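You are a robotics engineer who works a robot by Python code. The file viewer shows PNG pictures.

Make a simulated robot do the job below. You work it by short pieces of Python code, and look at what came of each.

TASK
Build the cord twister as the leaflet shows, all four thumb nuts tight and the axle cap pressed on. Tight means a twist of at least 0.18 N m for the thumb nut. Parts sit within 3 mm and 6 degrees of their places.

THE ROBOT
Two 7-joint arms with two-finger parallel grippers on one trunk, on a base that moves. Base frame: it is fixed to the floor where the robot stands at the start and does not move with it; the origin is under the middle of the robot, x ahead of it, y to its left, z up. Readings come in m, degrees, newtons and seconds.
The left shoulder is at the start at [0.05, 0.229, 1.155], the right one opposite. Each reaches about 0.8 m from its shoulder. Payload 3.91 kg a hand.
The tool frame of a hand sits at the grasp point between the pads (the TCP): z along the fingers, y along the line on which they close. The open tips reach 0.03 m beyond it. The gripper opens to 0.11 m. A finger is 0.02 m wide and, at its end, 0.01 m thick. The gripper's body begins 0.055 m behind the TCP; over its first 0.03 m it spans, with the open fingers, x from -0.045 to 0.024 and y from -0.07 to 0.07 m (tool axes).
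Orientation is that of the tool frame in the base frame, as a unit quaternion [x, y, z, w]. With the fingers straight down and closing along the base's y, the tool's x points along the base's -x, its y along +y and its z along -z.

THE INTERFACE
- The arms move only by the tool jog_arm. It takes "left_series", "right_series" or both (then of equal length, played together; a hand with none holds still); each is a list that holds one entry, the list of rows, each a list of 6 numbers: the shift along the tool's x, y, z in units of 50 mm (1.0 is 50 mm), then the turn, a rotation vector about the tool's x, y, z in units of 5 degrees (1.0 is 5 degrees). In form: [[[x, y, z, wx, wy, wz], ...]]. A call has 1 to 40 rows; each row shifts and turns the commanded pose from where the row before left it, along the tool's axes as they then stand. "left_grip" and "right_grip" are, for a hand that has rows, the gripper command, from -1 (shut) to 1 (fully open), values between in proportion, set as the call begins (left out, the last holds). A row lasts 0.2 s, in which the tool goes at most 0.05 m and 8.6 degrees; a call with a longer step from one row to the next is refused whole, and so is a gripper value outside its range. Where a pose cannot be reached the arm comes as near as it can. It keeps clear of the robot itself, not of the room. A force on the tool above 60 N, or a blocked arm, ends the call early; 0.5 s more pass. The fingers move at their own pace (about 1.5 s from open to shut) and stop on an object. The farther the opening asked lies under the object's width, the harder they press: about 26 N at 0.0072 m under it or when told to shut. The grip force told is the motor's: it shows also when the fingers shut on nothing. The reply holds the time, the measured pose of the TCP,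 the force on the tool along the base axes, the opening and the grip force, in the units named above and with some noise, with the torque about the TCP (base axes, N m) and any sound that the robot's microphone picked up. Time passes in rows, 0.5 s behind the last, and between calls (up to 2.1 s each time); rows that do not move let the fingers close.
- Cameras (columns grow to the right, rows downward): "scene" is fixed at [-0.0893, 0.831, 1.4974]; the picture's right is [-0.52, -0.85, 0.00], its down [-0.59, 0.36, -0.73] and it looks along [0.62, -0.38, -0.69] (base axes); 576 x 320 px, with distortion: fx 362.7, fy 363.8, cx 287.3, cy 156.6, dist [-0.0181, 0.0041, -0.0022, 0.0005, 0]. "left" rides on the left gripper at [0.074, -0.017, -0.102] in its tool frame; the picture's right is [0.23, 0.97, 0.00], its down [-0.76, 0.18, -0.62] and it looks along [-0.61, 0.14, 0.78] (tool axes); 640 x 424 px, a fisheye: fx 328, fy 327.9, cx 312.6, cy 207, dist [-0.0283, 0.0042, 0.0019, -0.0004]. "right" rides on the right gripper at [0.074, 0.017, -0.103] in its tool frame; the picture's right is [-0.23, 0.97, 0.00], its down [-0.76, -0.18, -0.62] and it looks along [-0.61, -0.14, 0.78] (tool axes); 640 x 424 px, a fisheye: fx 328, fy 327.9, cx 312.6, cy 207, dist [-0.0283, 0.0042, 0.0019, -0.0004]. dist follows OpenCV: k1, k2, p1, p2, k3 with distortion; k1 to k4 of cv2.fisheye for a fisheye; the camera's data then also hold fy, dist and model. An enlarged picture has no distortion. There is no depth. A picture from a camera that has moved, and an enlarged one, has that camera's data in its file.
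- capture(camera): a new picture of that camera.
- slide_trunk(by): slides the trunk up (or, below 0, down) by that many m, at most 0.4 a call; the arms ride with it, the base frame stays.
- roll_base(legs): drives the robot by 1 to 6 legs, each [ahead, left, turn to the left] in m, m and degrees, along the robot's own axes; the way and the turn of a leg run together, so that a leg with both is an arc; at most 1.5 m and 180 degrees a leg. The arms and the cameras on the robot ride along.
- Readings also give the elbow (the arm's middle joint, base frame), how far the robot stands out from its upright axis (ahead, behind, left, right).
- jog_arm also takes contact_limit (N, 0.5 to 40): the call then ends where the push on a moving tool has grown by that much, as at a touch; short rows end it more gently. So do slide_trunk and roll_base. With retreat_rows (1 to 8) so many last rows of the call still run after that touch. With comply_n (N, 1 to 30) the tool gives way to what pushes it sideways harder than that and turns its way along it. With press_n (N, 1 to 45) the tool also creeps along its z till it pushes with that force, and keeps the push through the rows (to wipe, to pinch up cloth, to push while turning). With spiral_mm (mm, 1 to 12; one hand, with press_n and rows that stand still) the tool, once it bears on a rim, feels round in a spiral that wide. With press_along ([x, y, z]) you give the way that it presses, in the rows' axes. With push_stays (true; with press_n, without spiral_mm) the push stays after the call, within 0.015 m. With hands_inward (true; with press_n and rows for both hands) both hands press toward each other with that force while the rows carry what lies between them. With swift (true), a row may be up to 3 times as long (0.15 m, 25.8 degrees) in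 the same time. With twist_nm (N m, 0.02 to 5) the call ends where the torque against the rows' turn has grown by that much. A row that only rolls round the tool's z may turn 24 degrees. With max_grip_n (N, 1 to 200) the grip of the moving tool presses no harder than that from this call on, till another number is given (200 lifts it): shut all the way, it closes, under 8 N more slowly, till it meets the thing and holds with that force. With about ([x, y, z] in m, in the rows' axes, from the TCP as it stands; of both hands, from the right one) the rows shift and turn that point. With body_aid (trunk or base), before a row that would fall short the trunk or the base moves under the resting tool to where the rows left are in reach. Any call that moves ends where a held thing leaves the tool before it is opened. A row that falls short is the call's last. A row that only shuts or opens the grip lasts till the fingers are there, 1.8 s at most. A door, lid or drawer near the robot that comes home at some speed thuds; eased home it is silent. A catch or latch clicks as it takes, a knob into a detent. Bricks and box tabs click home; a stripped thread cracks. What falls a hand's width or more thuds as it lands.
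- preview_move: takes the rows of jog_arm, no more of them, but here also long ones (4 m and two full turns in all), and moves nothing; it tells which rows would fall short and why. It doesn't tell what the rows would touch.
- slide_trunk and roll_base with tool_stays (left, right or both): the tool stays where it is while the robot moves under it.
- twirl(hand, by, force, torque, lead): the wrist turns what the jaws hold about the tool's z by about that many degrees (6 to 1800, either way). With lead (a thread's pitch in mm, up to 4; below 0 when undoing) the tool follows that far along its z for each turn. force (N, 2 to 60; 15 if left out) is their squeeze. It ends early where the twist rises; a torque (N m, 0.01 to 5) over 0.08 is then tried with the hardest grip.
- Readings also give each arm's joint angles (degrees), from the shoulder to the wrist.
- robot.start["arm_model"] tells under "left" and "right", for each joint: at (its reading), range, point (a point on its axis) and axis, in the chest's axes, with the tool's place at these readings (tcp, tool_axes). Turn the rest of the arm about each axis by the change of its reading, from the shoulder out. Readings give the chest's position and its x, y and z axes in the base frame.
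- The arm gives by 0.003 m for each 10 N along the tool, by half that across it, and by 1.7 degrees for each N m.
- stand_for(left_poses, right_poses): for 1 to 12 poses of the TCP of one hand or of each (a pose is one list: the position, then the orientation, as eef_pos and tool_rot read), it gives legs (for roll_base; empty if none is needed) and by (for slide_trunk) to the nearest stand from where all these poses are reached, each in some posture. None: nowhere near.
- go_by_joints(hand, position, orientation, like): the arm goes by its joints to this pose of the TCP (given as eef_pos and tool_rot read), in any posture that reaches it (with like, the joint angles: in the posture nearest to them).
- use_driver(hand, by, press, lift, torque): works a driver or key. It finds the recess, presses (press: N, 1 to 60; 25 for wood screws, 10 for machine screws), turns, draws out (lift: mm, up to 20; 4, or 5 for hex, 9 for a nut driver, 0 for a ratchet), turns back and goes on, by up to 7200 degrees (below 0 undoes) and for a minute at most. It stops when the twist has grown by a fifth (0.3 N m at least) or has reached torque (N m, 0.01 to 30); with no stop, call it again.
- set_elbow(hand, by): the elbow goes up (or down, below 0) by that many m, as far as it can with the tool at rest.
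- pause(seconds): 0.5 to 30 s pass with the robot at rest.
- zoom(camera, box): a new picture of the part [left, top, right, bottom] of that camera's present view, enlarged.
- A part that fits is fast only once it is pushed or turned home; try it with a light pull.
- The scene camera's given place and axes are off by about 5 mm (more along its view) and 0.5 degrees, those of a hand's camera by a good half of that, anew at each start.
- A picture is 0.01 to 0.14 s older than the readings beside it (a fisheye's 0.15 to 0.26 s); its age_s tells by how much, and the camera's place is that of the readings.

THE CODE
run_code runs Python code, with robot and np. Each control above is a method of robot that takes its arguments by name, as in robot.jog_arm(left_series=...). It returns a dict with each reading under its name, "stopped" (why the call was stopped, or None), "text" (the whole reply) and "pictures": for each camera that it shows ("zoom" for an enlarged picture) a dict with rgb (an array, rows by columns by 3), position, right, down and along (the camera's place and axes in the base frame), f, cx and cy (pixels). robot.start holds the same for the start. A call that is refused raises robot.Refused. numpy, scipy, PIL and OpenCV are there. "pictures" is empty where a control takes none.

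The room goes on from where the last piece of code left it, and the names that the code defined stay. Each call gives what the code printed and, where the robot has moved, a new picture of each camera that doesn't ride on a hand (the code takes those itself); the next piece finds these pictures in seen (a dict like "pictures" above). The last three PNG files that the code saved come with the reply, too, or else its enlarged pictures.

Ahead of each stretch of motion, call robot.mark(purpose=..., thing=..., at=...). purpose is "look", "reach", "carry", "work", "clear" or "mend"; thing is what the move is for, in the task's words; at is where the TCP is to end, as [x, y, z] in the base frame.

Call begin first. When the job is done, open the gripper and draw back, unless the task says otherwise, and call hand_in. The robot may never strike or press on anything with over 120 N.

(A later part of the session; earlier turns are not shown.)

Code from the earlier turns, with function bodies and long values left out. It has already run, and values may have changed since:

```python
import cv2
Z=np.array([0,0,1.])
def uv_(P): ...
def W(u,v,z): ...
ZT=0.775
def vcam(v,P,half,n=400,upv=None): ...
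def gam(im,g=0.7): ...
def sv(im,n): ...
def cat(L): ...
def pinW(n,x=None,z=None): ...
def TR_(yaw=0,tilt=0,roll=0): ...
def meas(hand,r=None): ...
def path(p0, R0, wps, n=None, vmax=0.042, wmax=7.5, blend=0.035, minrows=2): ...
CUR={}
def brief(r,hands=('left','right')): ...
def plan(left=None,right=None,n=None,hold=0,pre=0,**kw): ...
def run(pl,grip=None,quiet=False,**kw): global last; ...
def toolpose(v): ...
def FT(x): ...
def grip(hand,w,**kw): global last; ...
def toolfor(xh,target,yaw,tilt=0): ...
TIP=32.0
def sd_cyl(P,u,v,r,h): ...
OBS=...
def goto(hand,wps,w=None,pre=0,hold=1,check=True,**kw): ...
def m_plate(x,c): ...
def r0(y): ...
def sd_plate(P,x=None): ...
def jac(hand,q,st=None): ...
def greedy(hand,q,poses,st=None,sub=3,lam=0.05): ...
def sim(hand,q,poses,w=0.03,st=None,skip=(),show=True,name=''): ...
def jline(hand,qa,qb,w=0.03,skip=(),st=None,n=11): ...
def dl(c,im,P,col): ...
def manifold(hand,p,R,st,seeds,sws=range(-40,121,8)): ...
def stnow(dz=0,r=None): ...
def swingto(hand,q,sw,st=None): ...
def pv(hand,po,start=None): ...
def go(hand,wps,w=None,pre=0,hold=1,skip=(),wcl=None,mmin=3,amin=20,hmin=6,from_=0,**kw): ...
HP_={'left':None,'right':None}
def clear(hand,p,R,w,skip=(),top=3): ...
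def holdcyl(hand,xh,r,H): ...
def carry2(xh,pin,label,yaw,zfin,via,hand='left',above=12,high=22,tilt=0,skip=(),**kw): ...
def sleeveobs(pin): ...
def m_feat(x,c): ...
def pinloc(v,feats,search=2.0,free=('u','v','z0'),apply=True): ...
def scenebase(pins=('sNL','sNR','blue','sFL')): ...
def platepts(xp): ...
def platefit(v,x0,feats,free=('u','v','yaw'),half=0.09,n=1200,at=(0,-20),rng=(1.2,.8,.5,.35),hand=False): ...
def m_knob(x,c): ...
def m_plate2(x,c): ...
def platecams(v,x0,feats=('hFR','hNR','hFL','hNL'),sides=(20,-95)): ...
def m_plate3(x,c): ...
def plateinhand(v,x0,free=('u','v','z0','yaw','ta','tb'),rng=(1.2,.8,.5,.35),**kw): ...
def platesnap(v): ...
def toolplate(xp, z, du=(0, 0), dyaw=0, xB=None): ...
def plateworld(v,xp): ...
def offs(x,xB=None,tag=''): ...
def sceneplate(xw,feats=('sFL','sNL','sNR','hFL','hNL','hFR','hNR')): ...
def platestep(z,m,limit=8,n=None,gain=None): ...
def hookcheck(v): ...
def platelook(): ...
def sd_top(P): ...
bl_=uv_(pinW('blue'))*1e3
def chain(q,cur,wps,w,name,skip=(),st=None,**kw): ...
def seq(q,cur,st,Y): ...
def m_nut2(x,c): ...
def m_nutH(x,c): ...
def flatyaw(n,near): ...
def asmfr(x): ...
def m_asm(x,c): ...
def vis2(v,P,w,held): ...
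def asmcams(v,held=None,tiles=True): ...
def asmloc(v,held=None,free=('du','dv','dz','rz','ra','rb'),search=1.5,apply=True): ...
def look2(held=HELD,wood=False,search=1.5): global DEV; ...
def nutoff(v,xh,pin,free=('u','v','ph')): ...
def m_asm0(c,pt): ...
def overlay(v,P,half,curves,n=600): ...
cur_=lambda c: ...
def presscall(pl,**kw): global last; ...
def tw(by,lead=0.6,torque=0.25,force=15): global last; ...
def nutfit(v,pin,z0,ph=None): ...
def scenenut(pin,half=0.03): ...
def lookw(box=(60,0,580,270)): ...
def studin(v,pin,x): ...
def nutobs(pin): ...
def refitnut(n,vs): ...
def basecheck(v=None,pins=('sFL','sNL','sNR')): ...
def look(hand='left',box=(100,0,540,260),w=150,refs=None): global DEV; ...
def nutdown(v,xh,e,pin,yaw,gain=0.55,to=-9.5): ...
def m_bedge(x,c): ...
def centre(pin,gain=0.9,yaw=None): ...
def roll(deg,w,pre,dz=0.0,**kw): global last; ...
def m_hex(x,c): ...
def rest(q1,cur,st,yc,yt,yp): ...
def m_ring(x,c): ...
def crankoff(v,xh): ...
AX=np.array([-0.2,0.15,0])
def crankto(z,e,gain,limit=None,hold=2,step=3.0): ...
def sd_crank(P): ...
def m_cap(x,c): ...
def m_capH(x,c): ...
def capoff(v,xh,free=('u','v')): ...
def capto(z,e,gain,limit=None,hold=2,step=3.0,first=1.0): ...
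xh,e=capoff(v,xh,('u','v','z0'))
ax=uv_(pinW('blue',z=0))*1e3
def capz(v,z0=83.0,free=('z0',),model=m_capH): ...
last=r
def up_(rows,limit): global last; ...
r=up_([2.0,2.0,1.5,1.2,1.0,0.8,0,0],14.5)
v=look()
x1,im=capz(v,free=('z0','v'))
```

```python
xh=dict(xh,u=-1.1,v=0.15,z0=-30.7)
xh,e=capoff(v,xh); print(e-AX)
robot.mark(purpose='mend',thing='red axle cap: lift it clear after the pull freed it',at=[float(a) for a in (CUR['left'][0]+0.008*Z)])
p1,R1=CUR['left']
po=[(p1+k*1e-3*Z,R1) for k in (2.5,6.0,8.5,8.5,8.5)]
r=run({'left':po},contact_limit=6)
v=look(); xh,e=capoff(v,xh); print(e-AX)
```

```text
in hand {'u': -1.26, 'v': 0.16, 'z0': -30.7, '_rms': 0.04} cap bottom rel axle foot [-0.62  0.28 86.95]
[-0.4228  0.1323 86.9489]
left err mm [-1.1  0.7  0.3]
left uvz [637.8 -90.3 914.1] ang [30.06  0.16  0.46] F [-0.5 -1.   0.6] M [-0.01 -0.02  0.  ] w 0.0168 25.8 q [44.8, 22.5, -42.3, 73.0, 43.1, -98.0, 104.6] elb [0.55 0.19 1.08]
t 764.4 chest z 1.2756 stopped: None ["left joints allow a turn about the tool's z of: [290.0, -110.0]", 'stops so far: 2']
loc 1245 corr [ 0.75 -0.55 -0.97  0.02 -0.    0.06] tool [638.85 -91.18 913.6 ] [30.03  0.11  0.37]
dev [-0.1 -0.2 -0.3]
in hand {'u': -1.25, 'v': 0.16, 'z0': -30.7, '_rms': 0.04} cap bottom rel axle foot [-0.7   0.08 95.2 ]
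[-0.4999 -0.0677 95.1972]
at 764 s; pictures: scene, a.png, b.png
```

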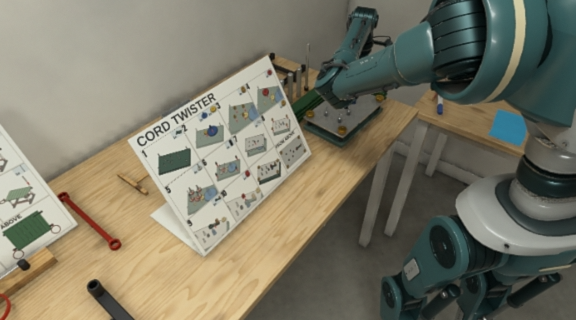

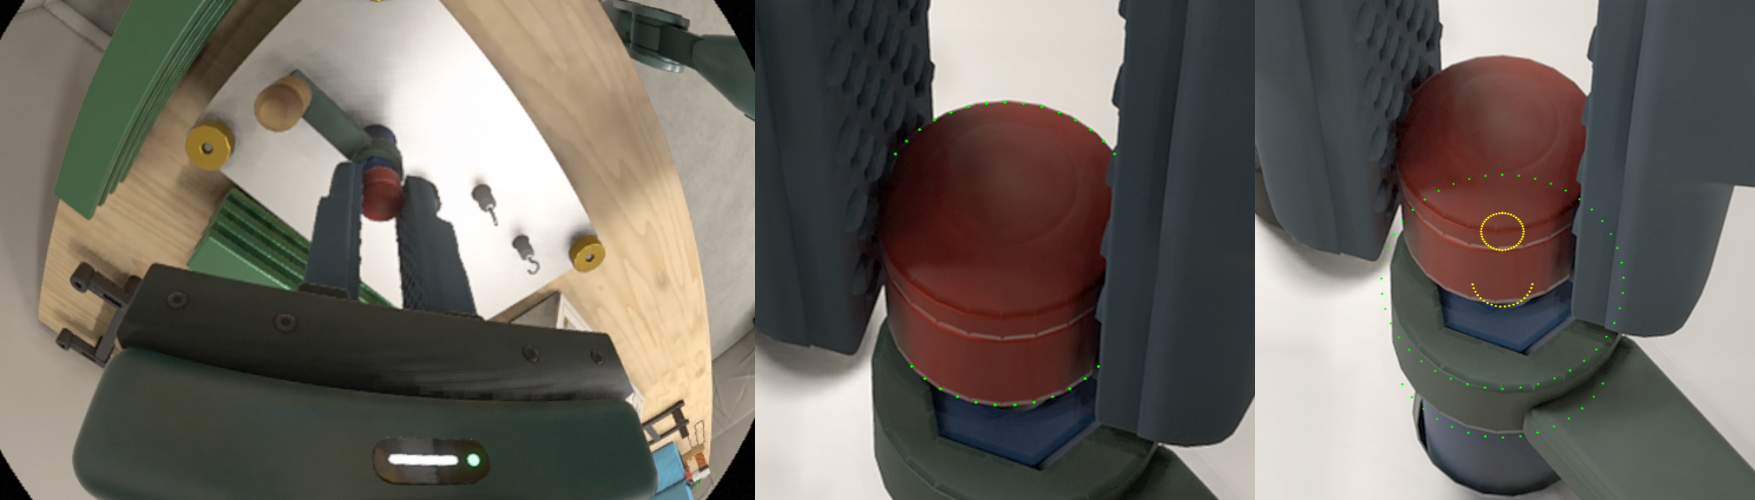

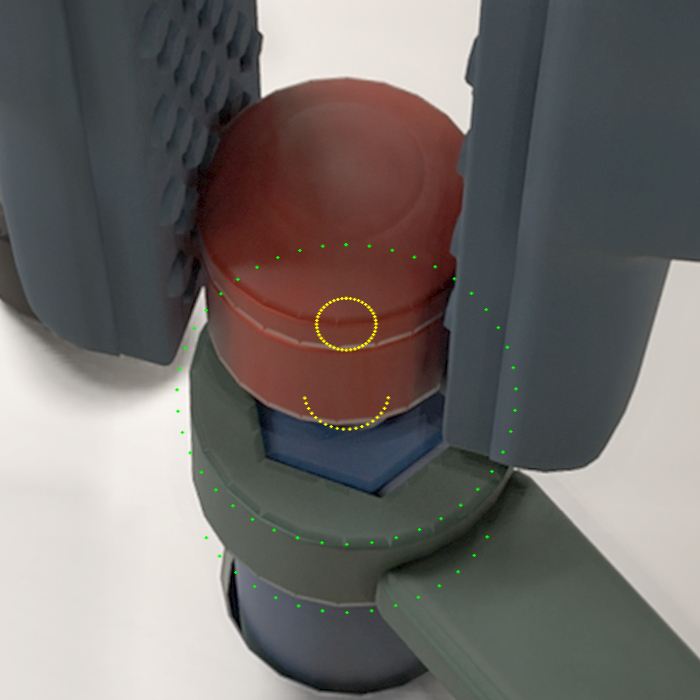

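```python
robot.mark(purpose='mend',thing='red axle cap: set it on the axle again',at=[float(a) for a in (CUR['left'][0]-0.0105*Z)])
r=capto(83.3,e,0.4,limit=4,hold=1,step=2.5,first=1.5)
v=look(); xh,e=capoff(v,xh); print(e-AX)
```

```text
left err mm [-1.6  1.5  1.3]
left uvz [637.3 -89.5 903. ] ang [30.1   0.05 -0.1 ] F [ 0.4  0.5 -0.1] M [-0.    0.02  0.01] w 0.0168 25.9 q [44.0, 22.3, -42.5, 72.2, 42.4, -96.1, 104.2] elb [0.55 0.2  1.07]
t 766.3 chest z 1.2756 stopped: stopped in row 7 (left hand): the force on the tool changed by as much as was asked; the commanded pose now lies on the row's line, as far along as the tool got ["left joints allow a turn about the tool's z of: [290.0, -110.0]", 'stops so far: 2', "stopped in row 7 (left hand): the force on the tool changed by as much as was asked; the commanded pose now lies on the row's line, as far along as the tool got"]
loc 1151 corr [ 0.56 -0.24 -0.2   0.04 -0.    0.08] tool [638.78 -91.23 902.64] [30.01  0.03 -0.07]
dev [ 1.5 -1.7 -0.4]
in hand {'u': -1.25, 'v': 0.16, 'z0': -30.7, '_rms': 0.04} cap bottom rel axle foot [-0.62 -0.16 84.24]
[-0.417  -0.3074 84.2385]
at 766 s; pictures: scene, a.png, b.png
```

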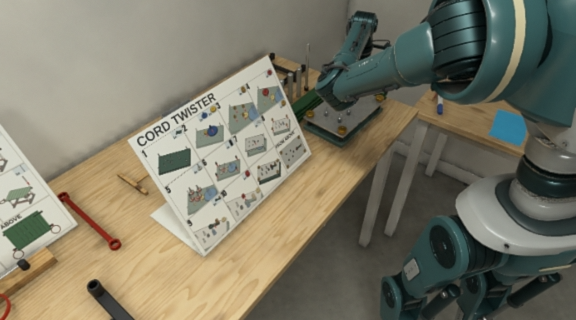

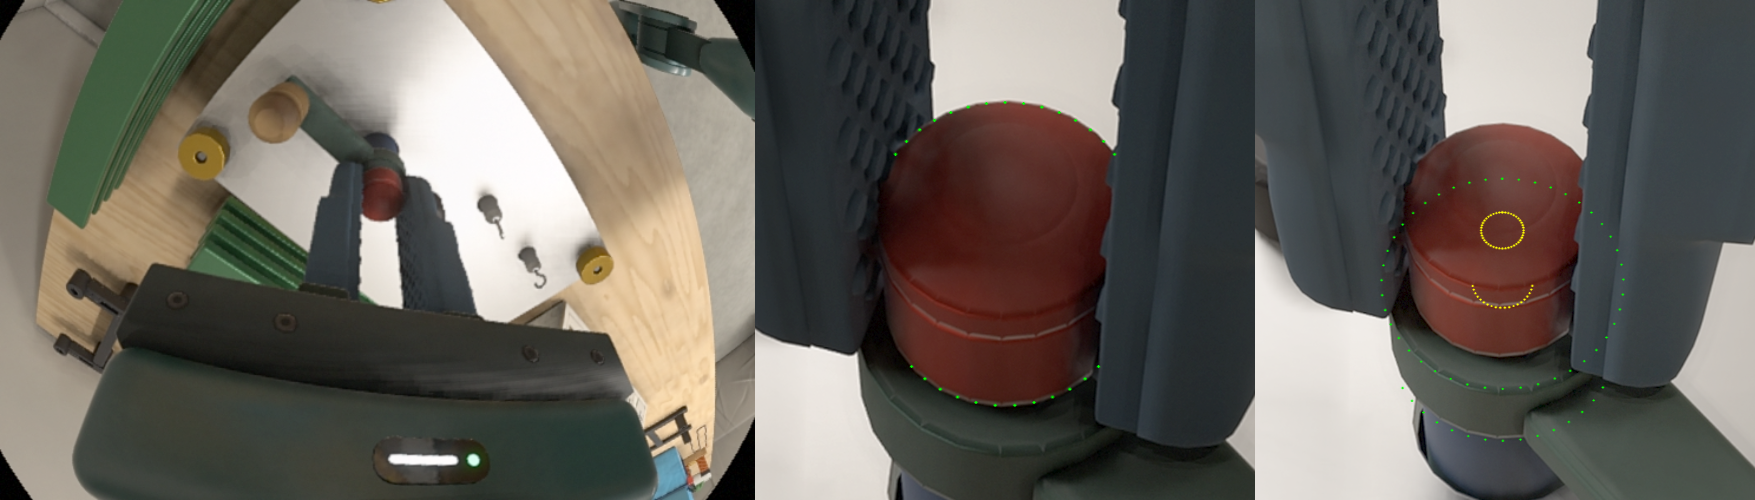

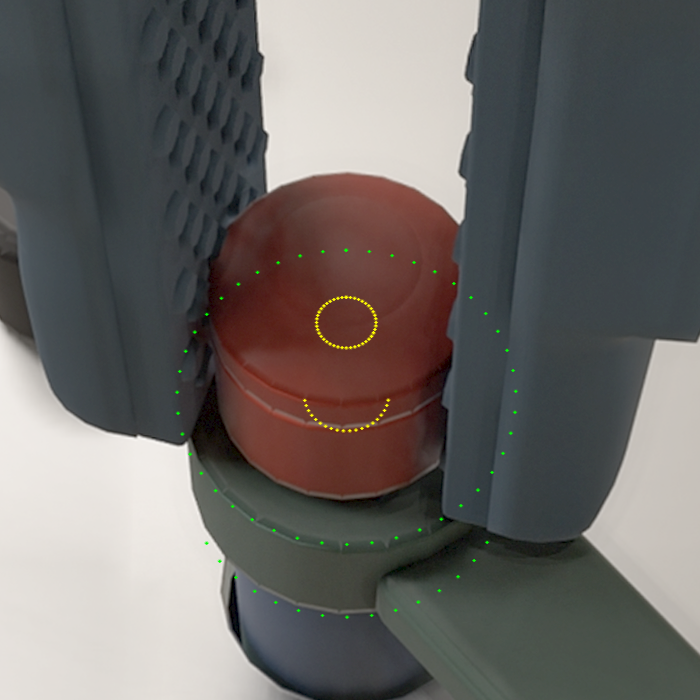

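```python
HP_['left']=None
p1,R1=CUR['left']; Rt=TR_(30)
pc_=W((ax[0]+AX[0])*1e-3,(ax[1]+AX[1])*1e-3,ZT+(105+TIP)*1e-3)
robot.mark(purpose='mend',thing='red axle cap: fingertips over its top to press it home',at=pc_.tolist())
r=goto('left',[(np.r_[0.5*(pc_[:2]+p1[:2]),pc_[2]],Rt)],w=0.028,pre=2,hold=2,vmax=0.015)
v=look()
def m_cap2(x,c):
    f=FT(x); cp=c['position']
    return cat([f.circ(cp,x['r'],x['H'],100,260),f.circ(cp,x['r'],0,-60,60),f.sil(cp,x['r'],1,8,n=8)])
x1,im=capz(v,z0=84,free=('z0','v'),model=m_cap2)
sv(np.hstack([cv2.resize(gam(v.base['rgb']),(905,600)),im]),'a.png')
```

```text
left err mm [ 0.3 -0.5  2. ]
left uvz [638.7 -91.8 926.7] ang [30.1   0.05 -0.1 ] F [-0.6  0.6  0.3] M [-0.   -0.03  0.03] w 0.028 0.1 q [45.1, 22.8, -41.6, 74.7, 43.1, -99.4, 105.0] elb [0.55 0.19 1.08]
t 768.3 chest z 1.2756 stopped: None ["left joints allow a turn about the tool's z of: [290.0, -110.0]", 'stops so far: 2']
loc 1431 corr [-0.07 -0.21 -0.17 -0.05 -0.06  0.06] tool [639.21 -91.82 924.83] [30.08  0.04 -0.1 ]
dev [ 0.8 -0.5  0.1]
{'u': 638.04, 'v': -91.51, 'r': 8.95, 'H': 12.7, 'z0': 83.67, 'ta': 0.0, 'tb': 0.0, '_rms': 0.05}
at 768 s; pictures: scene, a.png
```

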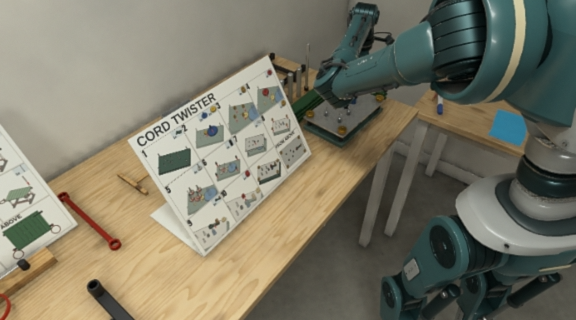

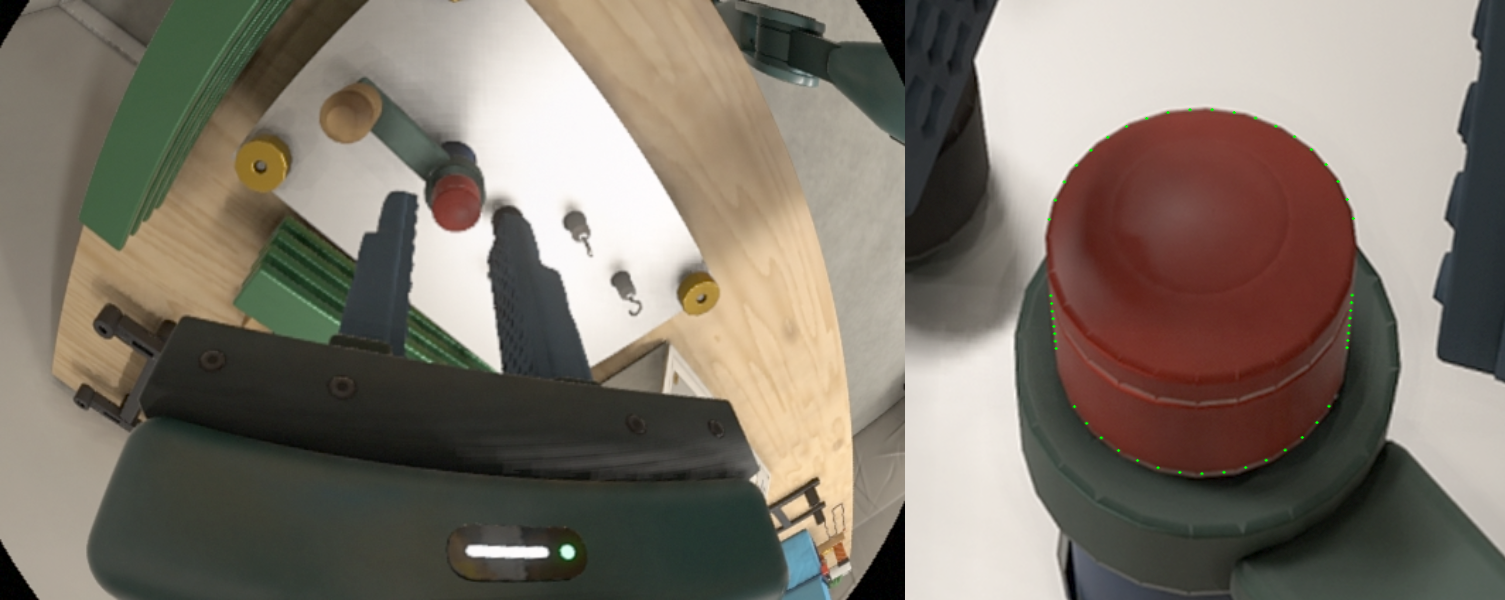

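```python
p1,R1=CUR['left']
robot.mark(purpose='work',thing='press the red axle cap home with the fingertips',at=[float(a) for a in (p1-0.007*Z)])
r=grip('left',0.0)
po=[(p1-k*1e-3*Z,R1) for k in (2.5,5.0,7.0,8.5)]
r=run({'left':po},contact_limit=3)
print([l for l in r['text'].split('\n') if l.startswith('heard')])
CUR['left']=meas('left',r); p1,R1=CUR['left']
assert abs(p1[2]-ZT-0.032-0.099)<0.004
r=presscall([(p1,R1)]*8,press_n=30)
print(r['left_mean force'])
v=look(); c=vcam(v,pinW('blue',z=89),0.018,600)
sv(np.hstack([cv2.resize(gam(v.base['rgb']),(905,600)),gam(c['rgb'],0.55)]),'a.png')
```

```text
left uvz [638.7 -91.8 926.7] ang [30.1   0.05 -0.1 ] F [ 1.2 -0.4  0. ] M [0.04 0.   0.01] w 0.0 20.6 q [45.1, 22.8, -41.6, 74.7, 43.1, -99.4, 105.0] elb [0.55 0.19 1.08]
t 769.1 chest z 1.2756 stopped: None ["left joints allow a turn about the tool's z of: [290.0, -110.0]", 'stops so far: 2']
left err mm [-0.4  0.7  3.4]
left uvz [638.8 -91.1 919.7] ang [30.1   0.05 -0.1 ] F [0.5 0.5 0.8] M [0.01 0.02 0.  ] w 0.0 20.4 q [44.7, 22.5, -41.7, 74.1, 42.8, -98.6, 104.8] elb [0.55 0.19 1.08]
t 770.5 chest z 1.2756 stopped: stopped in row 4 (left hand): the force on the tool changed by as much as was asked; the commanded pose now lies on the row's line, as far along as the tool got ["left joints allow a turn about the tool's z of: [290.0, -110.0]", 'heard: snap', 'stops so far: 2', "stopped in row 4 (left hand): the force on the tool changed by as much as was asked; the commanded pose now lies on the row's line, as far along as the tool got"]
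['heard: snap']
left uvz [638.9 -91.6 919.5] ang [29.8  -0.01 -0.51] F [-2.5  4.4 28.7] M [0.15 0.1  0.01] w 0.0 20.2 q [44.7, 22.3, -41.5, 73.5, 42.5, -97.9, 104.3] elb [0.54 0.19 1.08]
t 772.3 chest z 1.2747 stopped: None ["left joints allow a turn about the tool's z of: [290.0, -110.0]", 'stops so far: 2']
[-3.79, 3.18, 24.29]
loc 1358 corr [ 0.63 -0.57 -0.34 -0.08  0.01 -0.06] tool [638.52 -92.2  918.91] [30.    0.04 -0.66]
dev [-0.4 -0.6 -0.6]
at 772 s; pictures: scene, a.png
```

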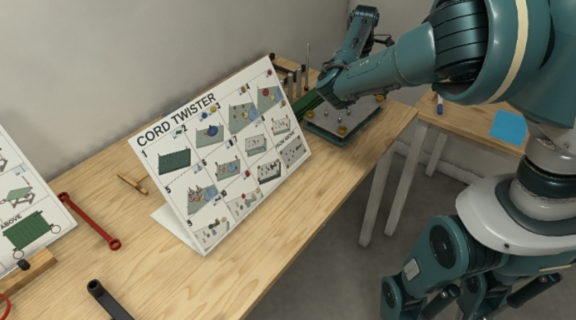

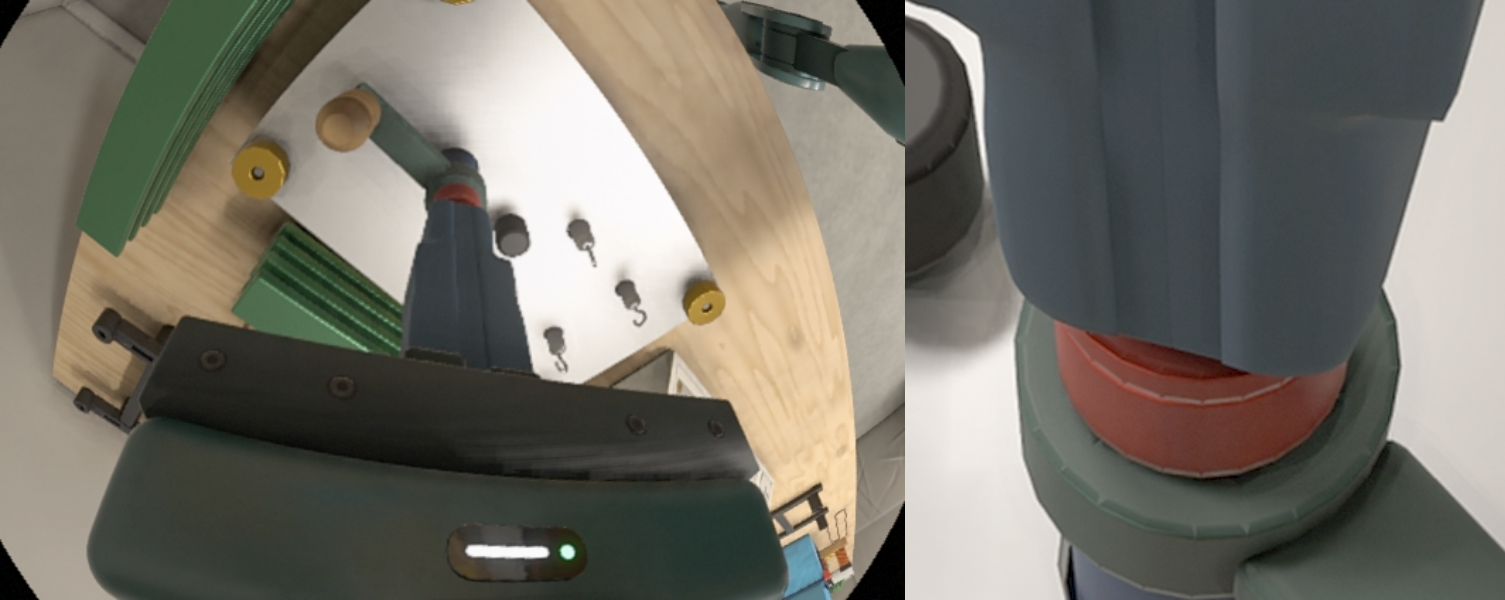

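```python
p1,R1=CUR['left']
robot.mark(purpose='work',thing='light pull to check the axle cap',at=[float(a) for a in (p1-0.012*Z)])
r=robot.jog_arm(left_series=[[[0,0,-d/50,0,0,0] for d in (6,8,6,0,0)]]); last=r; brief(r,('left',))
print([l for l in r['text'].split('\n') if l.startswith('heard')])
CUR['left']=meas('left',r)
v=look(); c=vcam(v,pinW('blue',z=89),0.018,600)
sv(np.hstack([cv2.resize(gam(v.base['rgb']),(905,600)),gam(c['rgb'],0.55)]),'a.png')
```

```text
left uvz [638.6 -90.4 924.8] ang [29.95  0.05 -0.1 ] F [-0.1 -0.2 -0.3] M [-0.01  0.01 -0.01] w 0.0 20.9 q [44.8, 22.6, -41.1, 74.6, 42.7, -99.4, 104.8] elb [0.55 0.19 1.08]
t 773.4 chest z 1.275 stopped: None ["left joints allow a turn about the tool's z of: [290.0, -110.0]", 'stops so far: 2']
[]
loc 1384 corr [ 1.02 -1.25 -0.27  0.07 -0.01  0.12] tool [638.51 -90.91 923.31] [30.03  0.08 -0.11]
dev [-0.1 -0.5 -1.5]
at 773 s; pictures: scene, a.png
```

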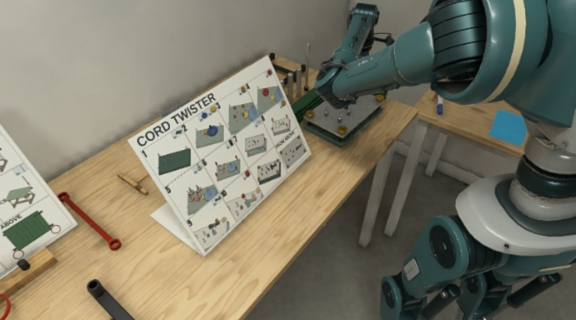

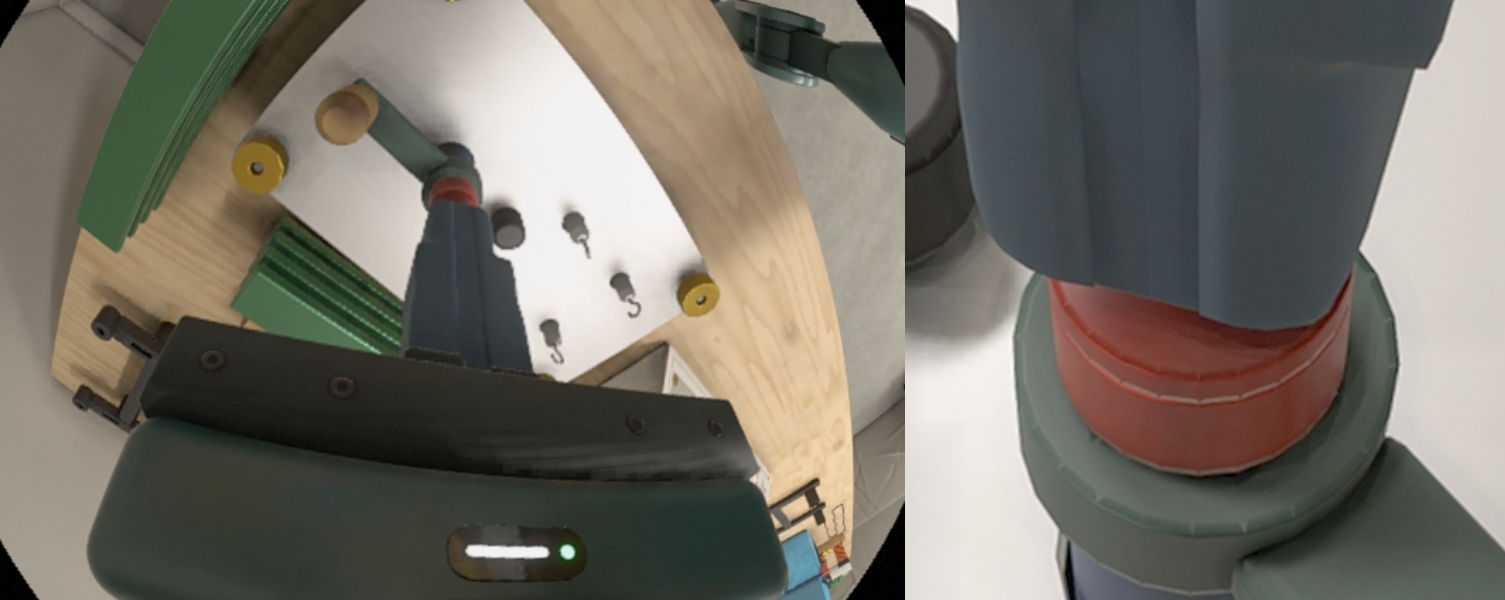

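```python
Rt=TR_(30); xq=dict(u=0.0,v=0.2,z0=0,ta=0,tb=0,_hand=1)
tg,_=toolfor(xq,W((ax[0]+AX[0])*1e-3,(ax[1]+AX[1])*1e-3,ZT+(88+TIP)*1e-3),30); print(uv_(tg)*1e3)
r=run(plan(left=[(tg,Rt)],pre=3,hold=2,vmax=0.012),grip={'left':0.026})
assert not r['stopped'] and np.linalg.norm(r['left_contact_force'])<3
v=look(); p,Rm=toolpose(v); o=uv_(TR_(0)@Rm.T@(W((ax[0]+AX[0])*1e-3,(ax[1]+AX[1])*1e-3,ZT+0.0835)-p))*1e3; print('cap in hand frame',o.round(2))
x1,im=capz(v,z0=83.5,free=('z0','v'))
sv(np.hstack([cv2.resize(gam(v.base['rgb']),(905,600)),im]),'a.png')
```

```text
[638.1393 -91.6245 907.7039]
left err mm [-0.8 -0.6  0.4]
left uvz [637.3 -92.3 908.1] ang [29.95  0.05 -0.1 ] F [-0.7 -0.4  0.9] M [-0.03 -0.01  0.  ] w 0.0261 0.1 q [43.9, 21.9, -41.6, 72.7, 41.8, -97.2, 104.1] elb [0.54 0.19 1.07]
t 775.8 chest z 1.2751 stopped: None ["left joints allow a turn about the tool's z of: [290.0, -110.0]", 'stops so far: 2']
loc 1202 corr [ 1.15 -0.1   0.09  0.03 -0.1  -0.06] tool [638.42 -92.1  907.43] [30.02  0.03 -0.07]
dev [ 0.3 -0.5 -0.3]
cap in hand frame [  0.01   0.8  -36.22]
{'u': 638.04, 'v': -91.59, 'r': 8.95, 'H': 12.7, 'z0': 83.83, 'ta': 0.0, 'tb': 0.0, '_rms': 0.05}
at 776 s; pictures: scene, a.png
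```

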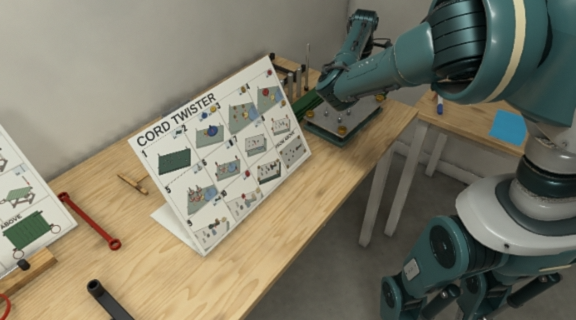

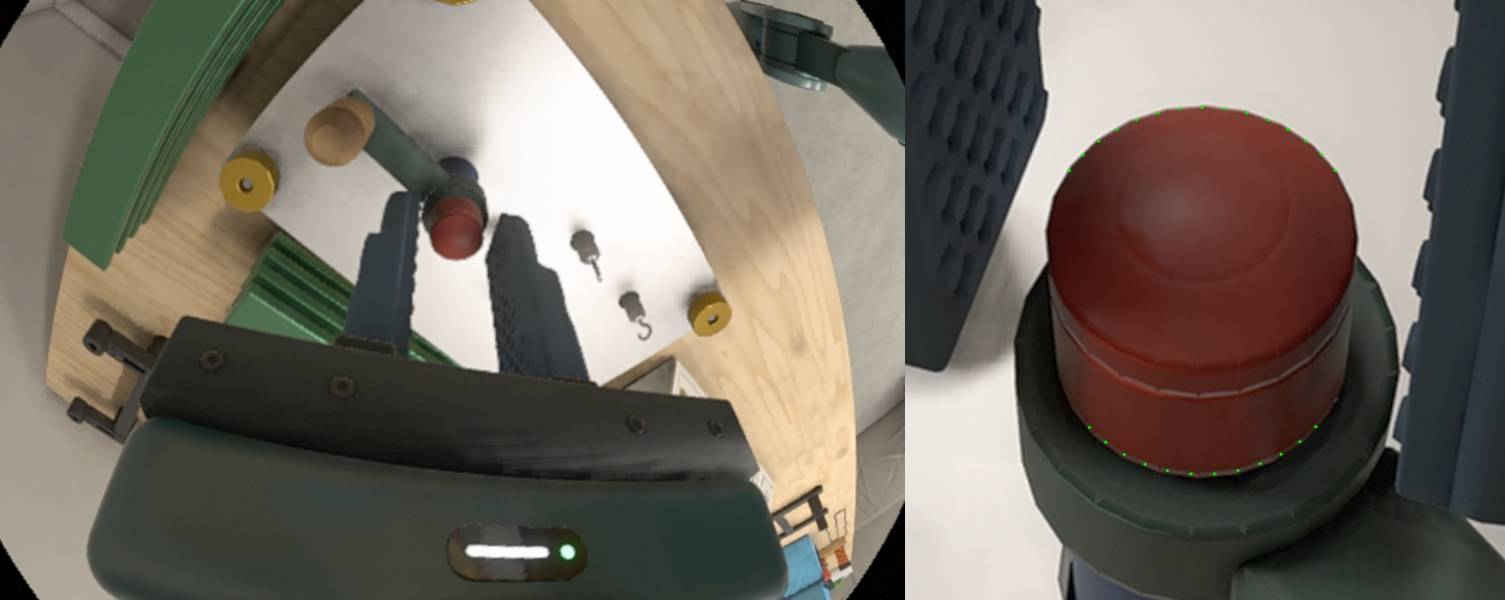

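```python
def heard(r): return [l for l in r['text'].split('\n') if l.startswith('heard')]
r=robot.jog_arm(left_series=[[[0,0,0,0,0,0]]],left_grip=-1,max_grip_n=1.5); last=r; brief(r,('left',)); print(r.get('left_mean force'),heard(r))
sv(np.zeros((8,8,3),np.uint8),'a.png')
v=look(); x1,im=capz(v,z0=83.5,free=('z0','v'))
sv(np.hstack([cv2.resize(gam(v.base['rgb']),(905,600)),im]),'a.png')
```

```text
left uvz [637.  -92.  908.2] ang [29.95  0.05 -0.1 ] F [0.  1.2 0.1] M [0.03 0.03 0.01] w 0.0174 3.5 q [43.9, 21.9, -41.6, 72.7, 41.8, -97.2, 104.1] elb [0.54 0.19 1.07]
t 776.8 chest z 1.2751 stopped: None ["left joints allow a turn about the tool's z of: [290.0, -110.0]", 'stops so far: 2']
[-0.32, 0.4, -0.11] []
loc 1199 corr [ 1.07 -0.22  0.03  0.03 -0.09 -0.05] tool [638.04 -91.85 907.45] [30.02  0.05 -0.04]
dev [-0.4  0.3  0. ]
{'u': 638.04, 'v': -91.7, 'r': 8.95, 'H': 12.7, 'z0': 83.91, 'ta': 0.0, 'tb': 0.0, '_rms': 0.06}
at 777 s; pictures: scene, a.png
```

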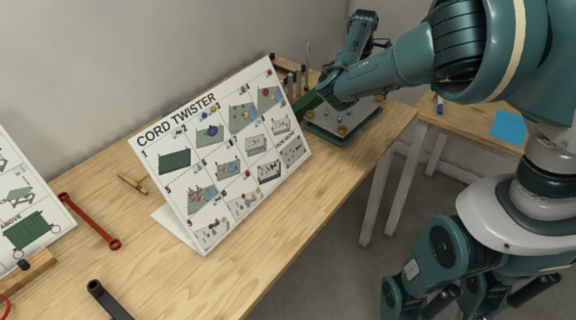

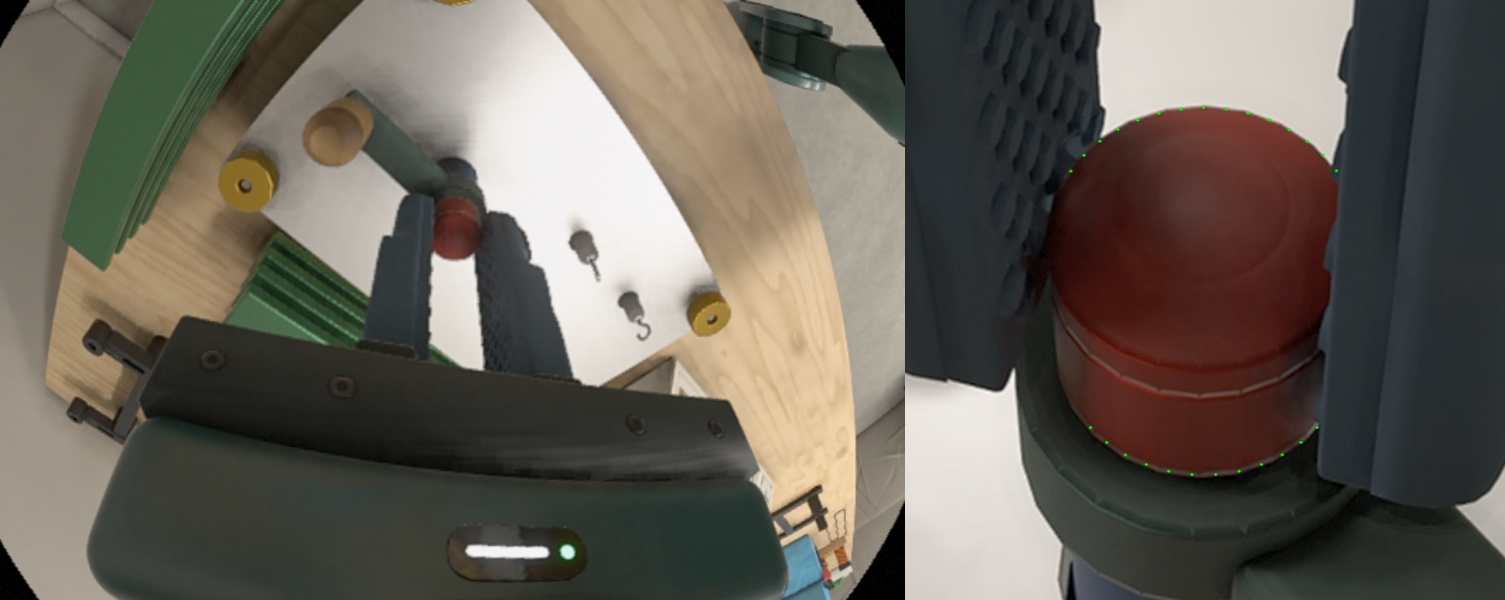

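```python
r=up_([1.0,0.8,0.6,0.5,0.4,0,0,0],2.0); print(r['left_gripper_force'])
CUR['left']=meas('left',r)
v=look(); x1,im=capz(v,z0=83.8,free=('z0','v'))
sv(np.hstack([cv2.resize(gam(v.base['rgb']),(905,600)),im]),'a.png')
```

```text
F [-0.1, -0.4, -0.8] mean None z 908.2 w 0.0174 stopped in row 3 (left hand): the force on the tool changed by as much as was asked; the commanded pose now lies on the row's line, as far along as the tool got []
3.4
loc 1226 corr [ 1.06 -0.16  0.09  0.02 -0.11 -0.05] tool [638.03 -91.83 907.49] [30.03  0.06 -0.06]
dev [ 1.   0.1 -0.7]
{'u': 638.04, 'v': -91.69, 'r': 8.95, 'H': 12.7, 'z0': 83.91, 'ta': 0.0, 'tb': 0.0, '_rms': 0.06}
at 778 s; pictures: scene, a.png
```

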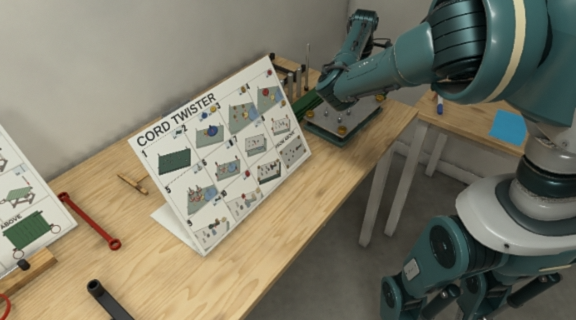

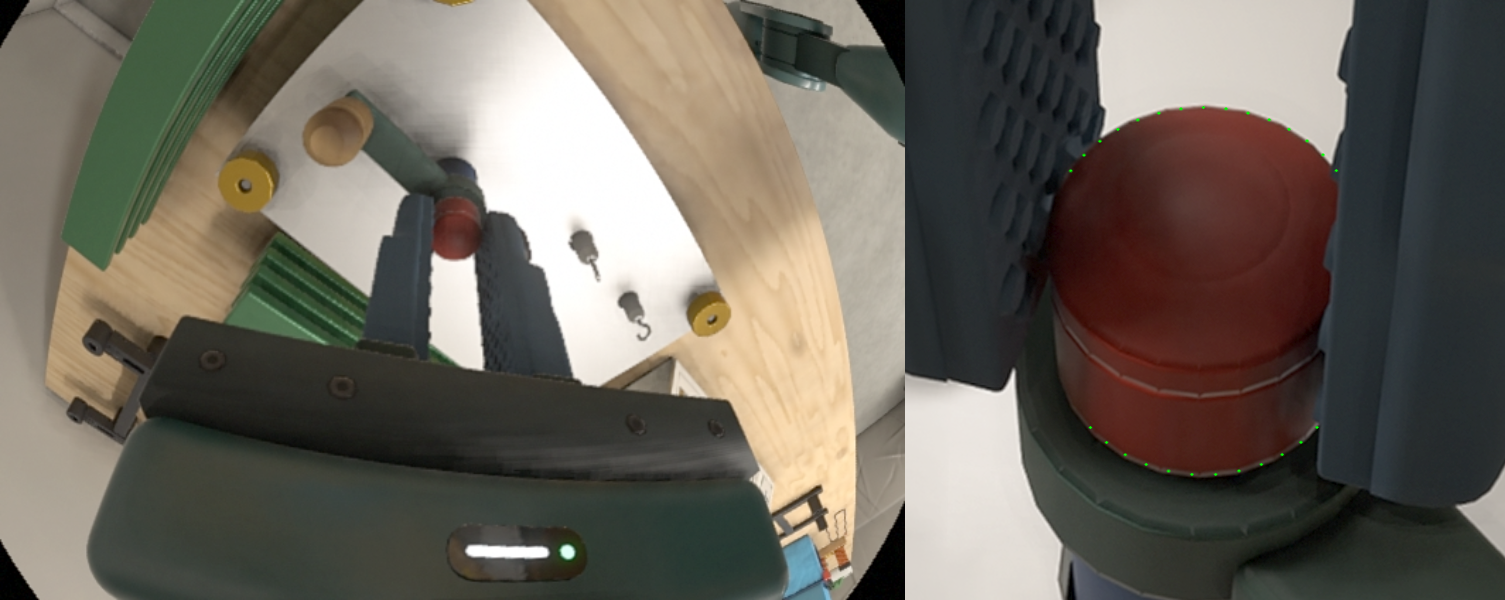

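```python
r=robot.pause(seconds=0.6); last=r
print(r['left_mean force'],r['left_contact_force'],r['left_eef_pos'],r['left_gripper_width'],r['left_gripper_force'],heard(r))
sv(np.zeros((8,8,3),np.uint8),'a.png')
```

```text
[0.16, 0.12, 0.15] [0.3, 0.2, -1.4] [0.6251, 0.1534, 0.9082] 0.0174 3.1 []
at 779 s; pictures: scene, a.png
```

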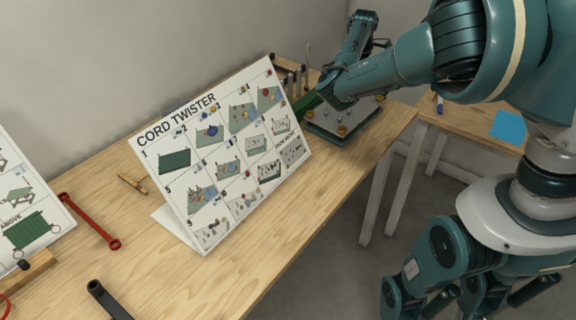

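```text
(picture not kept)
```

```python
r=robot.jog_arm(left_series=[[[0,0,-d/50,0,0,0] for d in (1.0,0.8,0,0,0,0)]]); last=r
print('mean',r.get('left_mean force'),r['left_contact_force'],r['left_eef_pos'],r['left_gripper_width'],r['left_gripper_force'],heard(r),r['stopped'])
CUR['left']=meas('left',r)
v=look(); x1,im=capz(v,z0=83.8,free=('z0','v'))
sv(np.hstack([cv2.resize(gam(v.base['rgb']),(905,600)),im]),'a.png')
```

```text
mean [-2.12, 0.65, -3.55] [-2.5, 1.0, -4.1] [0.6252, 0.1537, 0.9084] 0.0174 3.4 [] None
loc 1225 corr [ 0.5  -0.37 -0.82 -0.02  0.04  0.04] tool [638.19 -91.93 907.93] [30.02  0.07  0.12]
dev [ 0.9 -0.2 -0.5]
{'u': 638.04, 'v': -91.69, 'r': 8.95, 'H': 12.7, 'z0': 83.86, 'ta': 0.0, 'tb': 0.0, '_rms': 0.07}
at 780 s; pictures: scene, a.png
```

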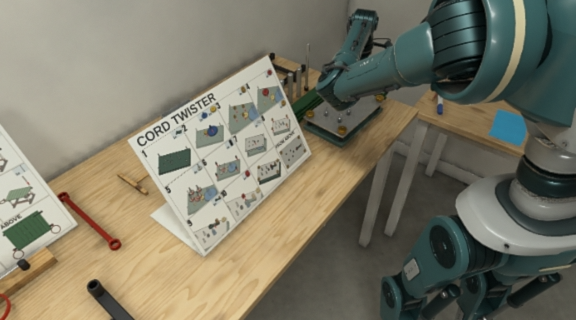

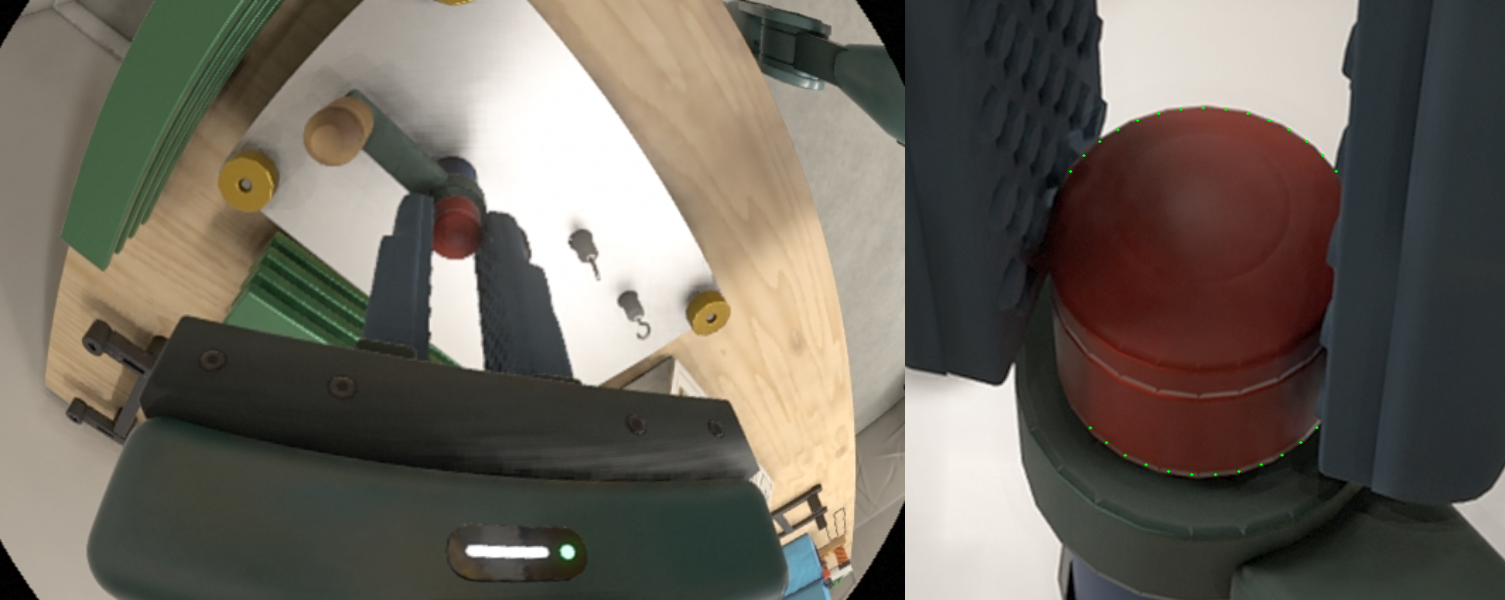

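```python
OBS['capon']=lambda P: sd_cyl(P,bl_[0],bl_[1],9,99.5)
p0,R0=CUR['left']; q=last['left_joint angles']
for end,yw in ((W(0.50,0.06,ZT+0.22),15),(W(0.48,0.10,ZT+0.22),0),(W(0.50,0.10,ZT+0.25),0),(W(0.47,0.15,ZT+0.24),-10),(W(0.52,0.04,ZT+0.20),10)):
    po=path(p0,R0,[(p0+0.04*Z,R0),(end,TR_(yw))],blend=0.025)
    sim('left',q,po,0.04,skip=('blue',),name=str((uv_(end)*1e3).round())+' %d'%yw)
sv(np.zeros((8,8,3),np.uint8),'a.png')
```

```text
[ 500.   60. 1008.] 15 rows 9 end q [  25.   41.  -33.  131.   56. -119.  117.] sw -41 margin J6 -4 @8 arm ((152, 'leaf'), 3) hand ((10.7, 'crank'), 0) maxstep 11.0
[ 480.  100. 1008.] 0 rows 10 end q [  20.   49.  -32.  139.   60. -114.  107.] sw -34 margin J6 1 @8 arm ((151, 'leaf'), 4) hand ((10.7, 'crank'), 0) maxstep 11.0
[ 500.  100. 1038.] 0 rows 9 end q [  24.   50.  -27.  138.   66. -118.  106.] sw -35 margin J6 -3 @8 arm ((150, 'leaf'), 3) hand ((10.8, 'capon'), 0) maxstep 12.0
[ 470.  150. 1028.] -10 rows 11 end q [  12.   62.  -23.  149.   68. -108.   99.] sw -24 margin J4 -5 @10 arm ((150, 'leaf'), 4) hand ((10.8, 'capon'), 0) maxstep 11.0
[520.  40. 988.] 10 rows 8 end q [  28.   41.  -36.  124.   54. -114.  109.] sw -39 margin J6 1 @7 arm ((152, 'leaf'), 3) hand ((10.8, 'capon'), 0) maxstep 11.0
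at 780 s; pictures: a.png
```

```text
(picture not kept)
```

```python
cands=[]
for end in (W(0.52,0.04,ZT+0.21),W(0.50,0.08,ZT+0.23),W(0.54,0.0,ZT+0.24)):
    for yw,tl in ((-20,20),(-35,25),(-20,-20),(0,25),(-45,30)):
        po=path(p0,R0,[(p0+0.035*Z,R0),(end,TR_(yw,tl))],blend=0.025)
        qe,mg,ac,hc=sim('left',q,po,0.04,skip=('blue',),show=False)
        print((uv_(end)*1e3).round(),yw,tl,'z',uv_(TR_(yw,tl)[:,2]).round(2),'rows',len(po),'q',qe.round(0),'mg',round(mg),ac,hc,clear('left',end,TR_(yw,tl),0.04,top=1))
sv(np.zeros((8,8,3),np.uint8),'a.png')
```

```text
[520.  40. 998.] -20 20 z [-0.32  0.12 -0.94] rows 10 q [  33.   39.  -34.  111.   74. -118.   77.] mg -3 149 10.8 [('sNL', 122.7)]
[520.  40. 998.] -35 25 z [-0.35  0.24 -0.91] rows 13 q [  37.   37.  -39.  106.   77. -123.   64.] mg -8 148 10.8 [('sNL', 121.0)]
[520.  40. 998.] -20 -20 z [ 0.32 -0.12 -0.94] rows 10 q [  34.   47.  -52.  135.   37. -108.   89.] mg 7 148 10.8 [('sNL', 121.8)]
[520.  40. 998.] 0 25 z [-0.42 -0.   -0.91] rows 9 q [  27.   39.  -25.  111.   77. -115.   92.] mg 0 152 10.6 [('sNL', 128.4)]
[520.  40. 998.] -45 30 z [-0.35  0.35 -0.87] rows 14 q [  40.   35.  -42.  101.   78. -127.   56.] mg -12 148 10.8 [('sNL', 120.6)]
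[ 500.   80. 1018.] -20 20 z [-0.32  0.12 -0.94] rows 10 q [  27.   44.  -29.  121.   79. -119.   82.] mg -4 150 10.8 [('sNL', 155.1)]
[ 500.   80. 1018.] -35 25 z [-0.35  0.24 -0.91] rows 13 q [  32.   42.  -34.  117.   82. -124.   70.] mg -9 148 10.8 [('sNL', 153.5)]
[ 500.   80. 1018.] -20 -20 z [ 0.32 -0.12 -0.94] rows 10 q [  30.   52.  -49.  145.   40. -111.   92.] mg -1 149 10.8 [('sNL', 151.7)]
[ 500.   80. 1018.] 0 25 z [-0.42 -0.   -0.91] rows 9 q [  20.   44.  -20.  121.   82. -116.   97.] mg -1 151 10.8 [('sNL', 155.7)]
[ 500.   80. 1018.] -45 30 z [-0.35  0.35 -0.87] rows 14 q [  35.   40.  -38.  113.   84. -129.   62.] mg -14 148 10.8 [('sNL', 152.7)]
[ 540.    0. 1028.] -20 20 z [-0.32  0.12 -0.94] rows 10 q [  41.   33.  -35.  102.   74. -122.   76.] mg -7 148 10.8 [('hNL', 143.2)]
[ 540.    0. 1028.] -35 25 z [-0.35  0.24 -0.91] rows 13 q [  45.   31.  -39.   97.   76. -127.   63.] mg -12 148 10.8 [('hNL', 141.2)]
[ 540.    0. 1028.] -20 -20 z [ 0.32 -0.12 -0.94] rows 10 q [  42.   41.  -51.  128.   42. -112.   86.] mg 3 145 10.8 [('hNL', 141.6)]
[ 540.    0. 1028.] 0 25 z [-0.42 -0.   -0.91] rows 9 q [  36.   33.  -27.  102.   76. -120.   93.] mg -5 150 10.6 [('hNR', 148.2)]
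[ 540.    0. 1028.] -45 30 z [-0.35  0.35 -0.87] rows 14 q [  48.   29.  -42.   92.   77. -131.   54.] mg -16 151 10.8 [('hNL', 140.6)]
at 780 s; pictures: a.png
```

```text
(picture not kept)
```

```python
for end in (W(0.52,0.02,ZT+0.19),W(0.51,0.04,ZT+0.21),W(0.52,0.10,ZT+0.19)):
    for yw,tl in ((30,-20),(30,-30),(15,-25),(45,-25)):
        po=path(p0,R0,[(p0+0.03*Z,R0),(end,TR_(yw,tl))],blend=0.025)
        qe,mg,ac,hc=sim('left',q,po,0.04,skip=('blue',),show=False)
        print((uv_(end)*1e3).round(),yw,tl,'z',uv_(TR_(yw,tl)[:,2]).round(2),'rows',len(po),'q',qe.round(0),'mg',round(mg),ac,hc,clear('left',end,TR_(yw,tl),0.04,top=1))
sv(np.zeros((8,8,3),np.uint8),'a.png')
```

```text
[520.  20. 978.] 30 -20 z [ 0.3   0.17 -0.94] rows 7 q [  33.   31.  -49.  120.   32. -126.  130.] mg -11 155 10.8 [('hNL', 105.7)]
[520.  20. 978.] 30 -30 z [ 0.43  0.25 -0.87] rows 7 q [  36.   29.  -57.  118.   25. -132.  131.] mg -17 155 10.8 [('hNL', 106.6)]
[520.  20. 978.] 15 -25 z [ 0.41  0.11 -0.91] rows 7 q [  35.   34.  -56.  123.   28. -123.  119.] mg -8 152 10.8 [('hNR', 108.4)]
[520.  20. 978.] 45 -25 z [ 0.3   0.3  -0.91] rows 7 q [  34.   26.  -49.  114.   29. -134.  141.] mg -19 155 10.8 [('hNL', 103.6)]
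[510.  40. 998.] 30 -20 z [ 0.3   0.17 -0.94] rows 8 q [  33.   32.  -48.  126.   35. -131.  132.] mg -16 154 10.8 [('hNL', 126.6)]
[510.  40. 998.] 30 -30 z [ 0.43  0.25 -0.87] rows 8 q [  36.   30.  -55.  124.   27. -136.  133.] mg -21 154 10.8 [('hNL', 127.8)]
[510.  40. 998.] 15 -25 z [ 0.41  0.11 -0.91] rows 8 q [  35.   35.  -55.  129.   30. -128.  121.] mg -13 151 10.8 [('hNL', 130.0)]
[510.  40. 998.] 45 -25 z [ 0.3   0.3  -0.91] rows 8 q [  33.   27.  -47.  121.   32. -138.  143.] mg -23 155 10.8 [('sNL', 125.3)]
[520. 100. 978.] 30 -20 z [ 0.3   0.17 -0.94] rows 9 q [  23.   44.  -43.  133.   35. -124.  131.] mg -9 152 10.8 [('sNL', 102.2)]
[520. 100. 978.] 30 -30 z [ 0.43  0.25 -0.87] rows 9 q [  27.   41.  -53.  132.   26. -130.  132.] mg -15 152 10.8 [('sNL', 101.2)]
[520. 100. 978.] 15 -25 z [ 0.41  0.11 -0.91] rows 9 q [  25.   47.  -51.  137.   29. -120.  120.] mg -5 151 10.8 [('sNL', 104.0)]
[520. 100. 978.] 45 -25 z [ 0.3   0.3  -0.91] rows 9 q [  24.   38.  -44.  129.   32. -133.  143.] mg -18 153 10.8 [('sNL', 100.3)]
at 780 s; pictures: a.png
```

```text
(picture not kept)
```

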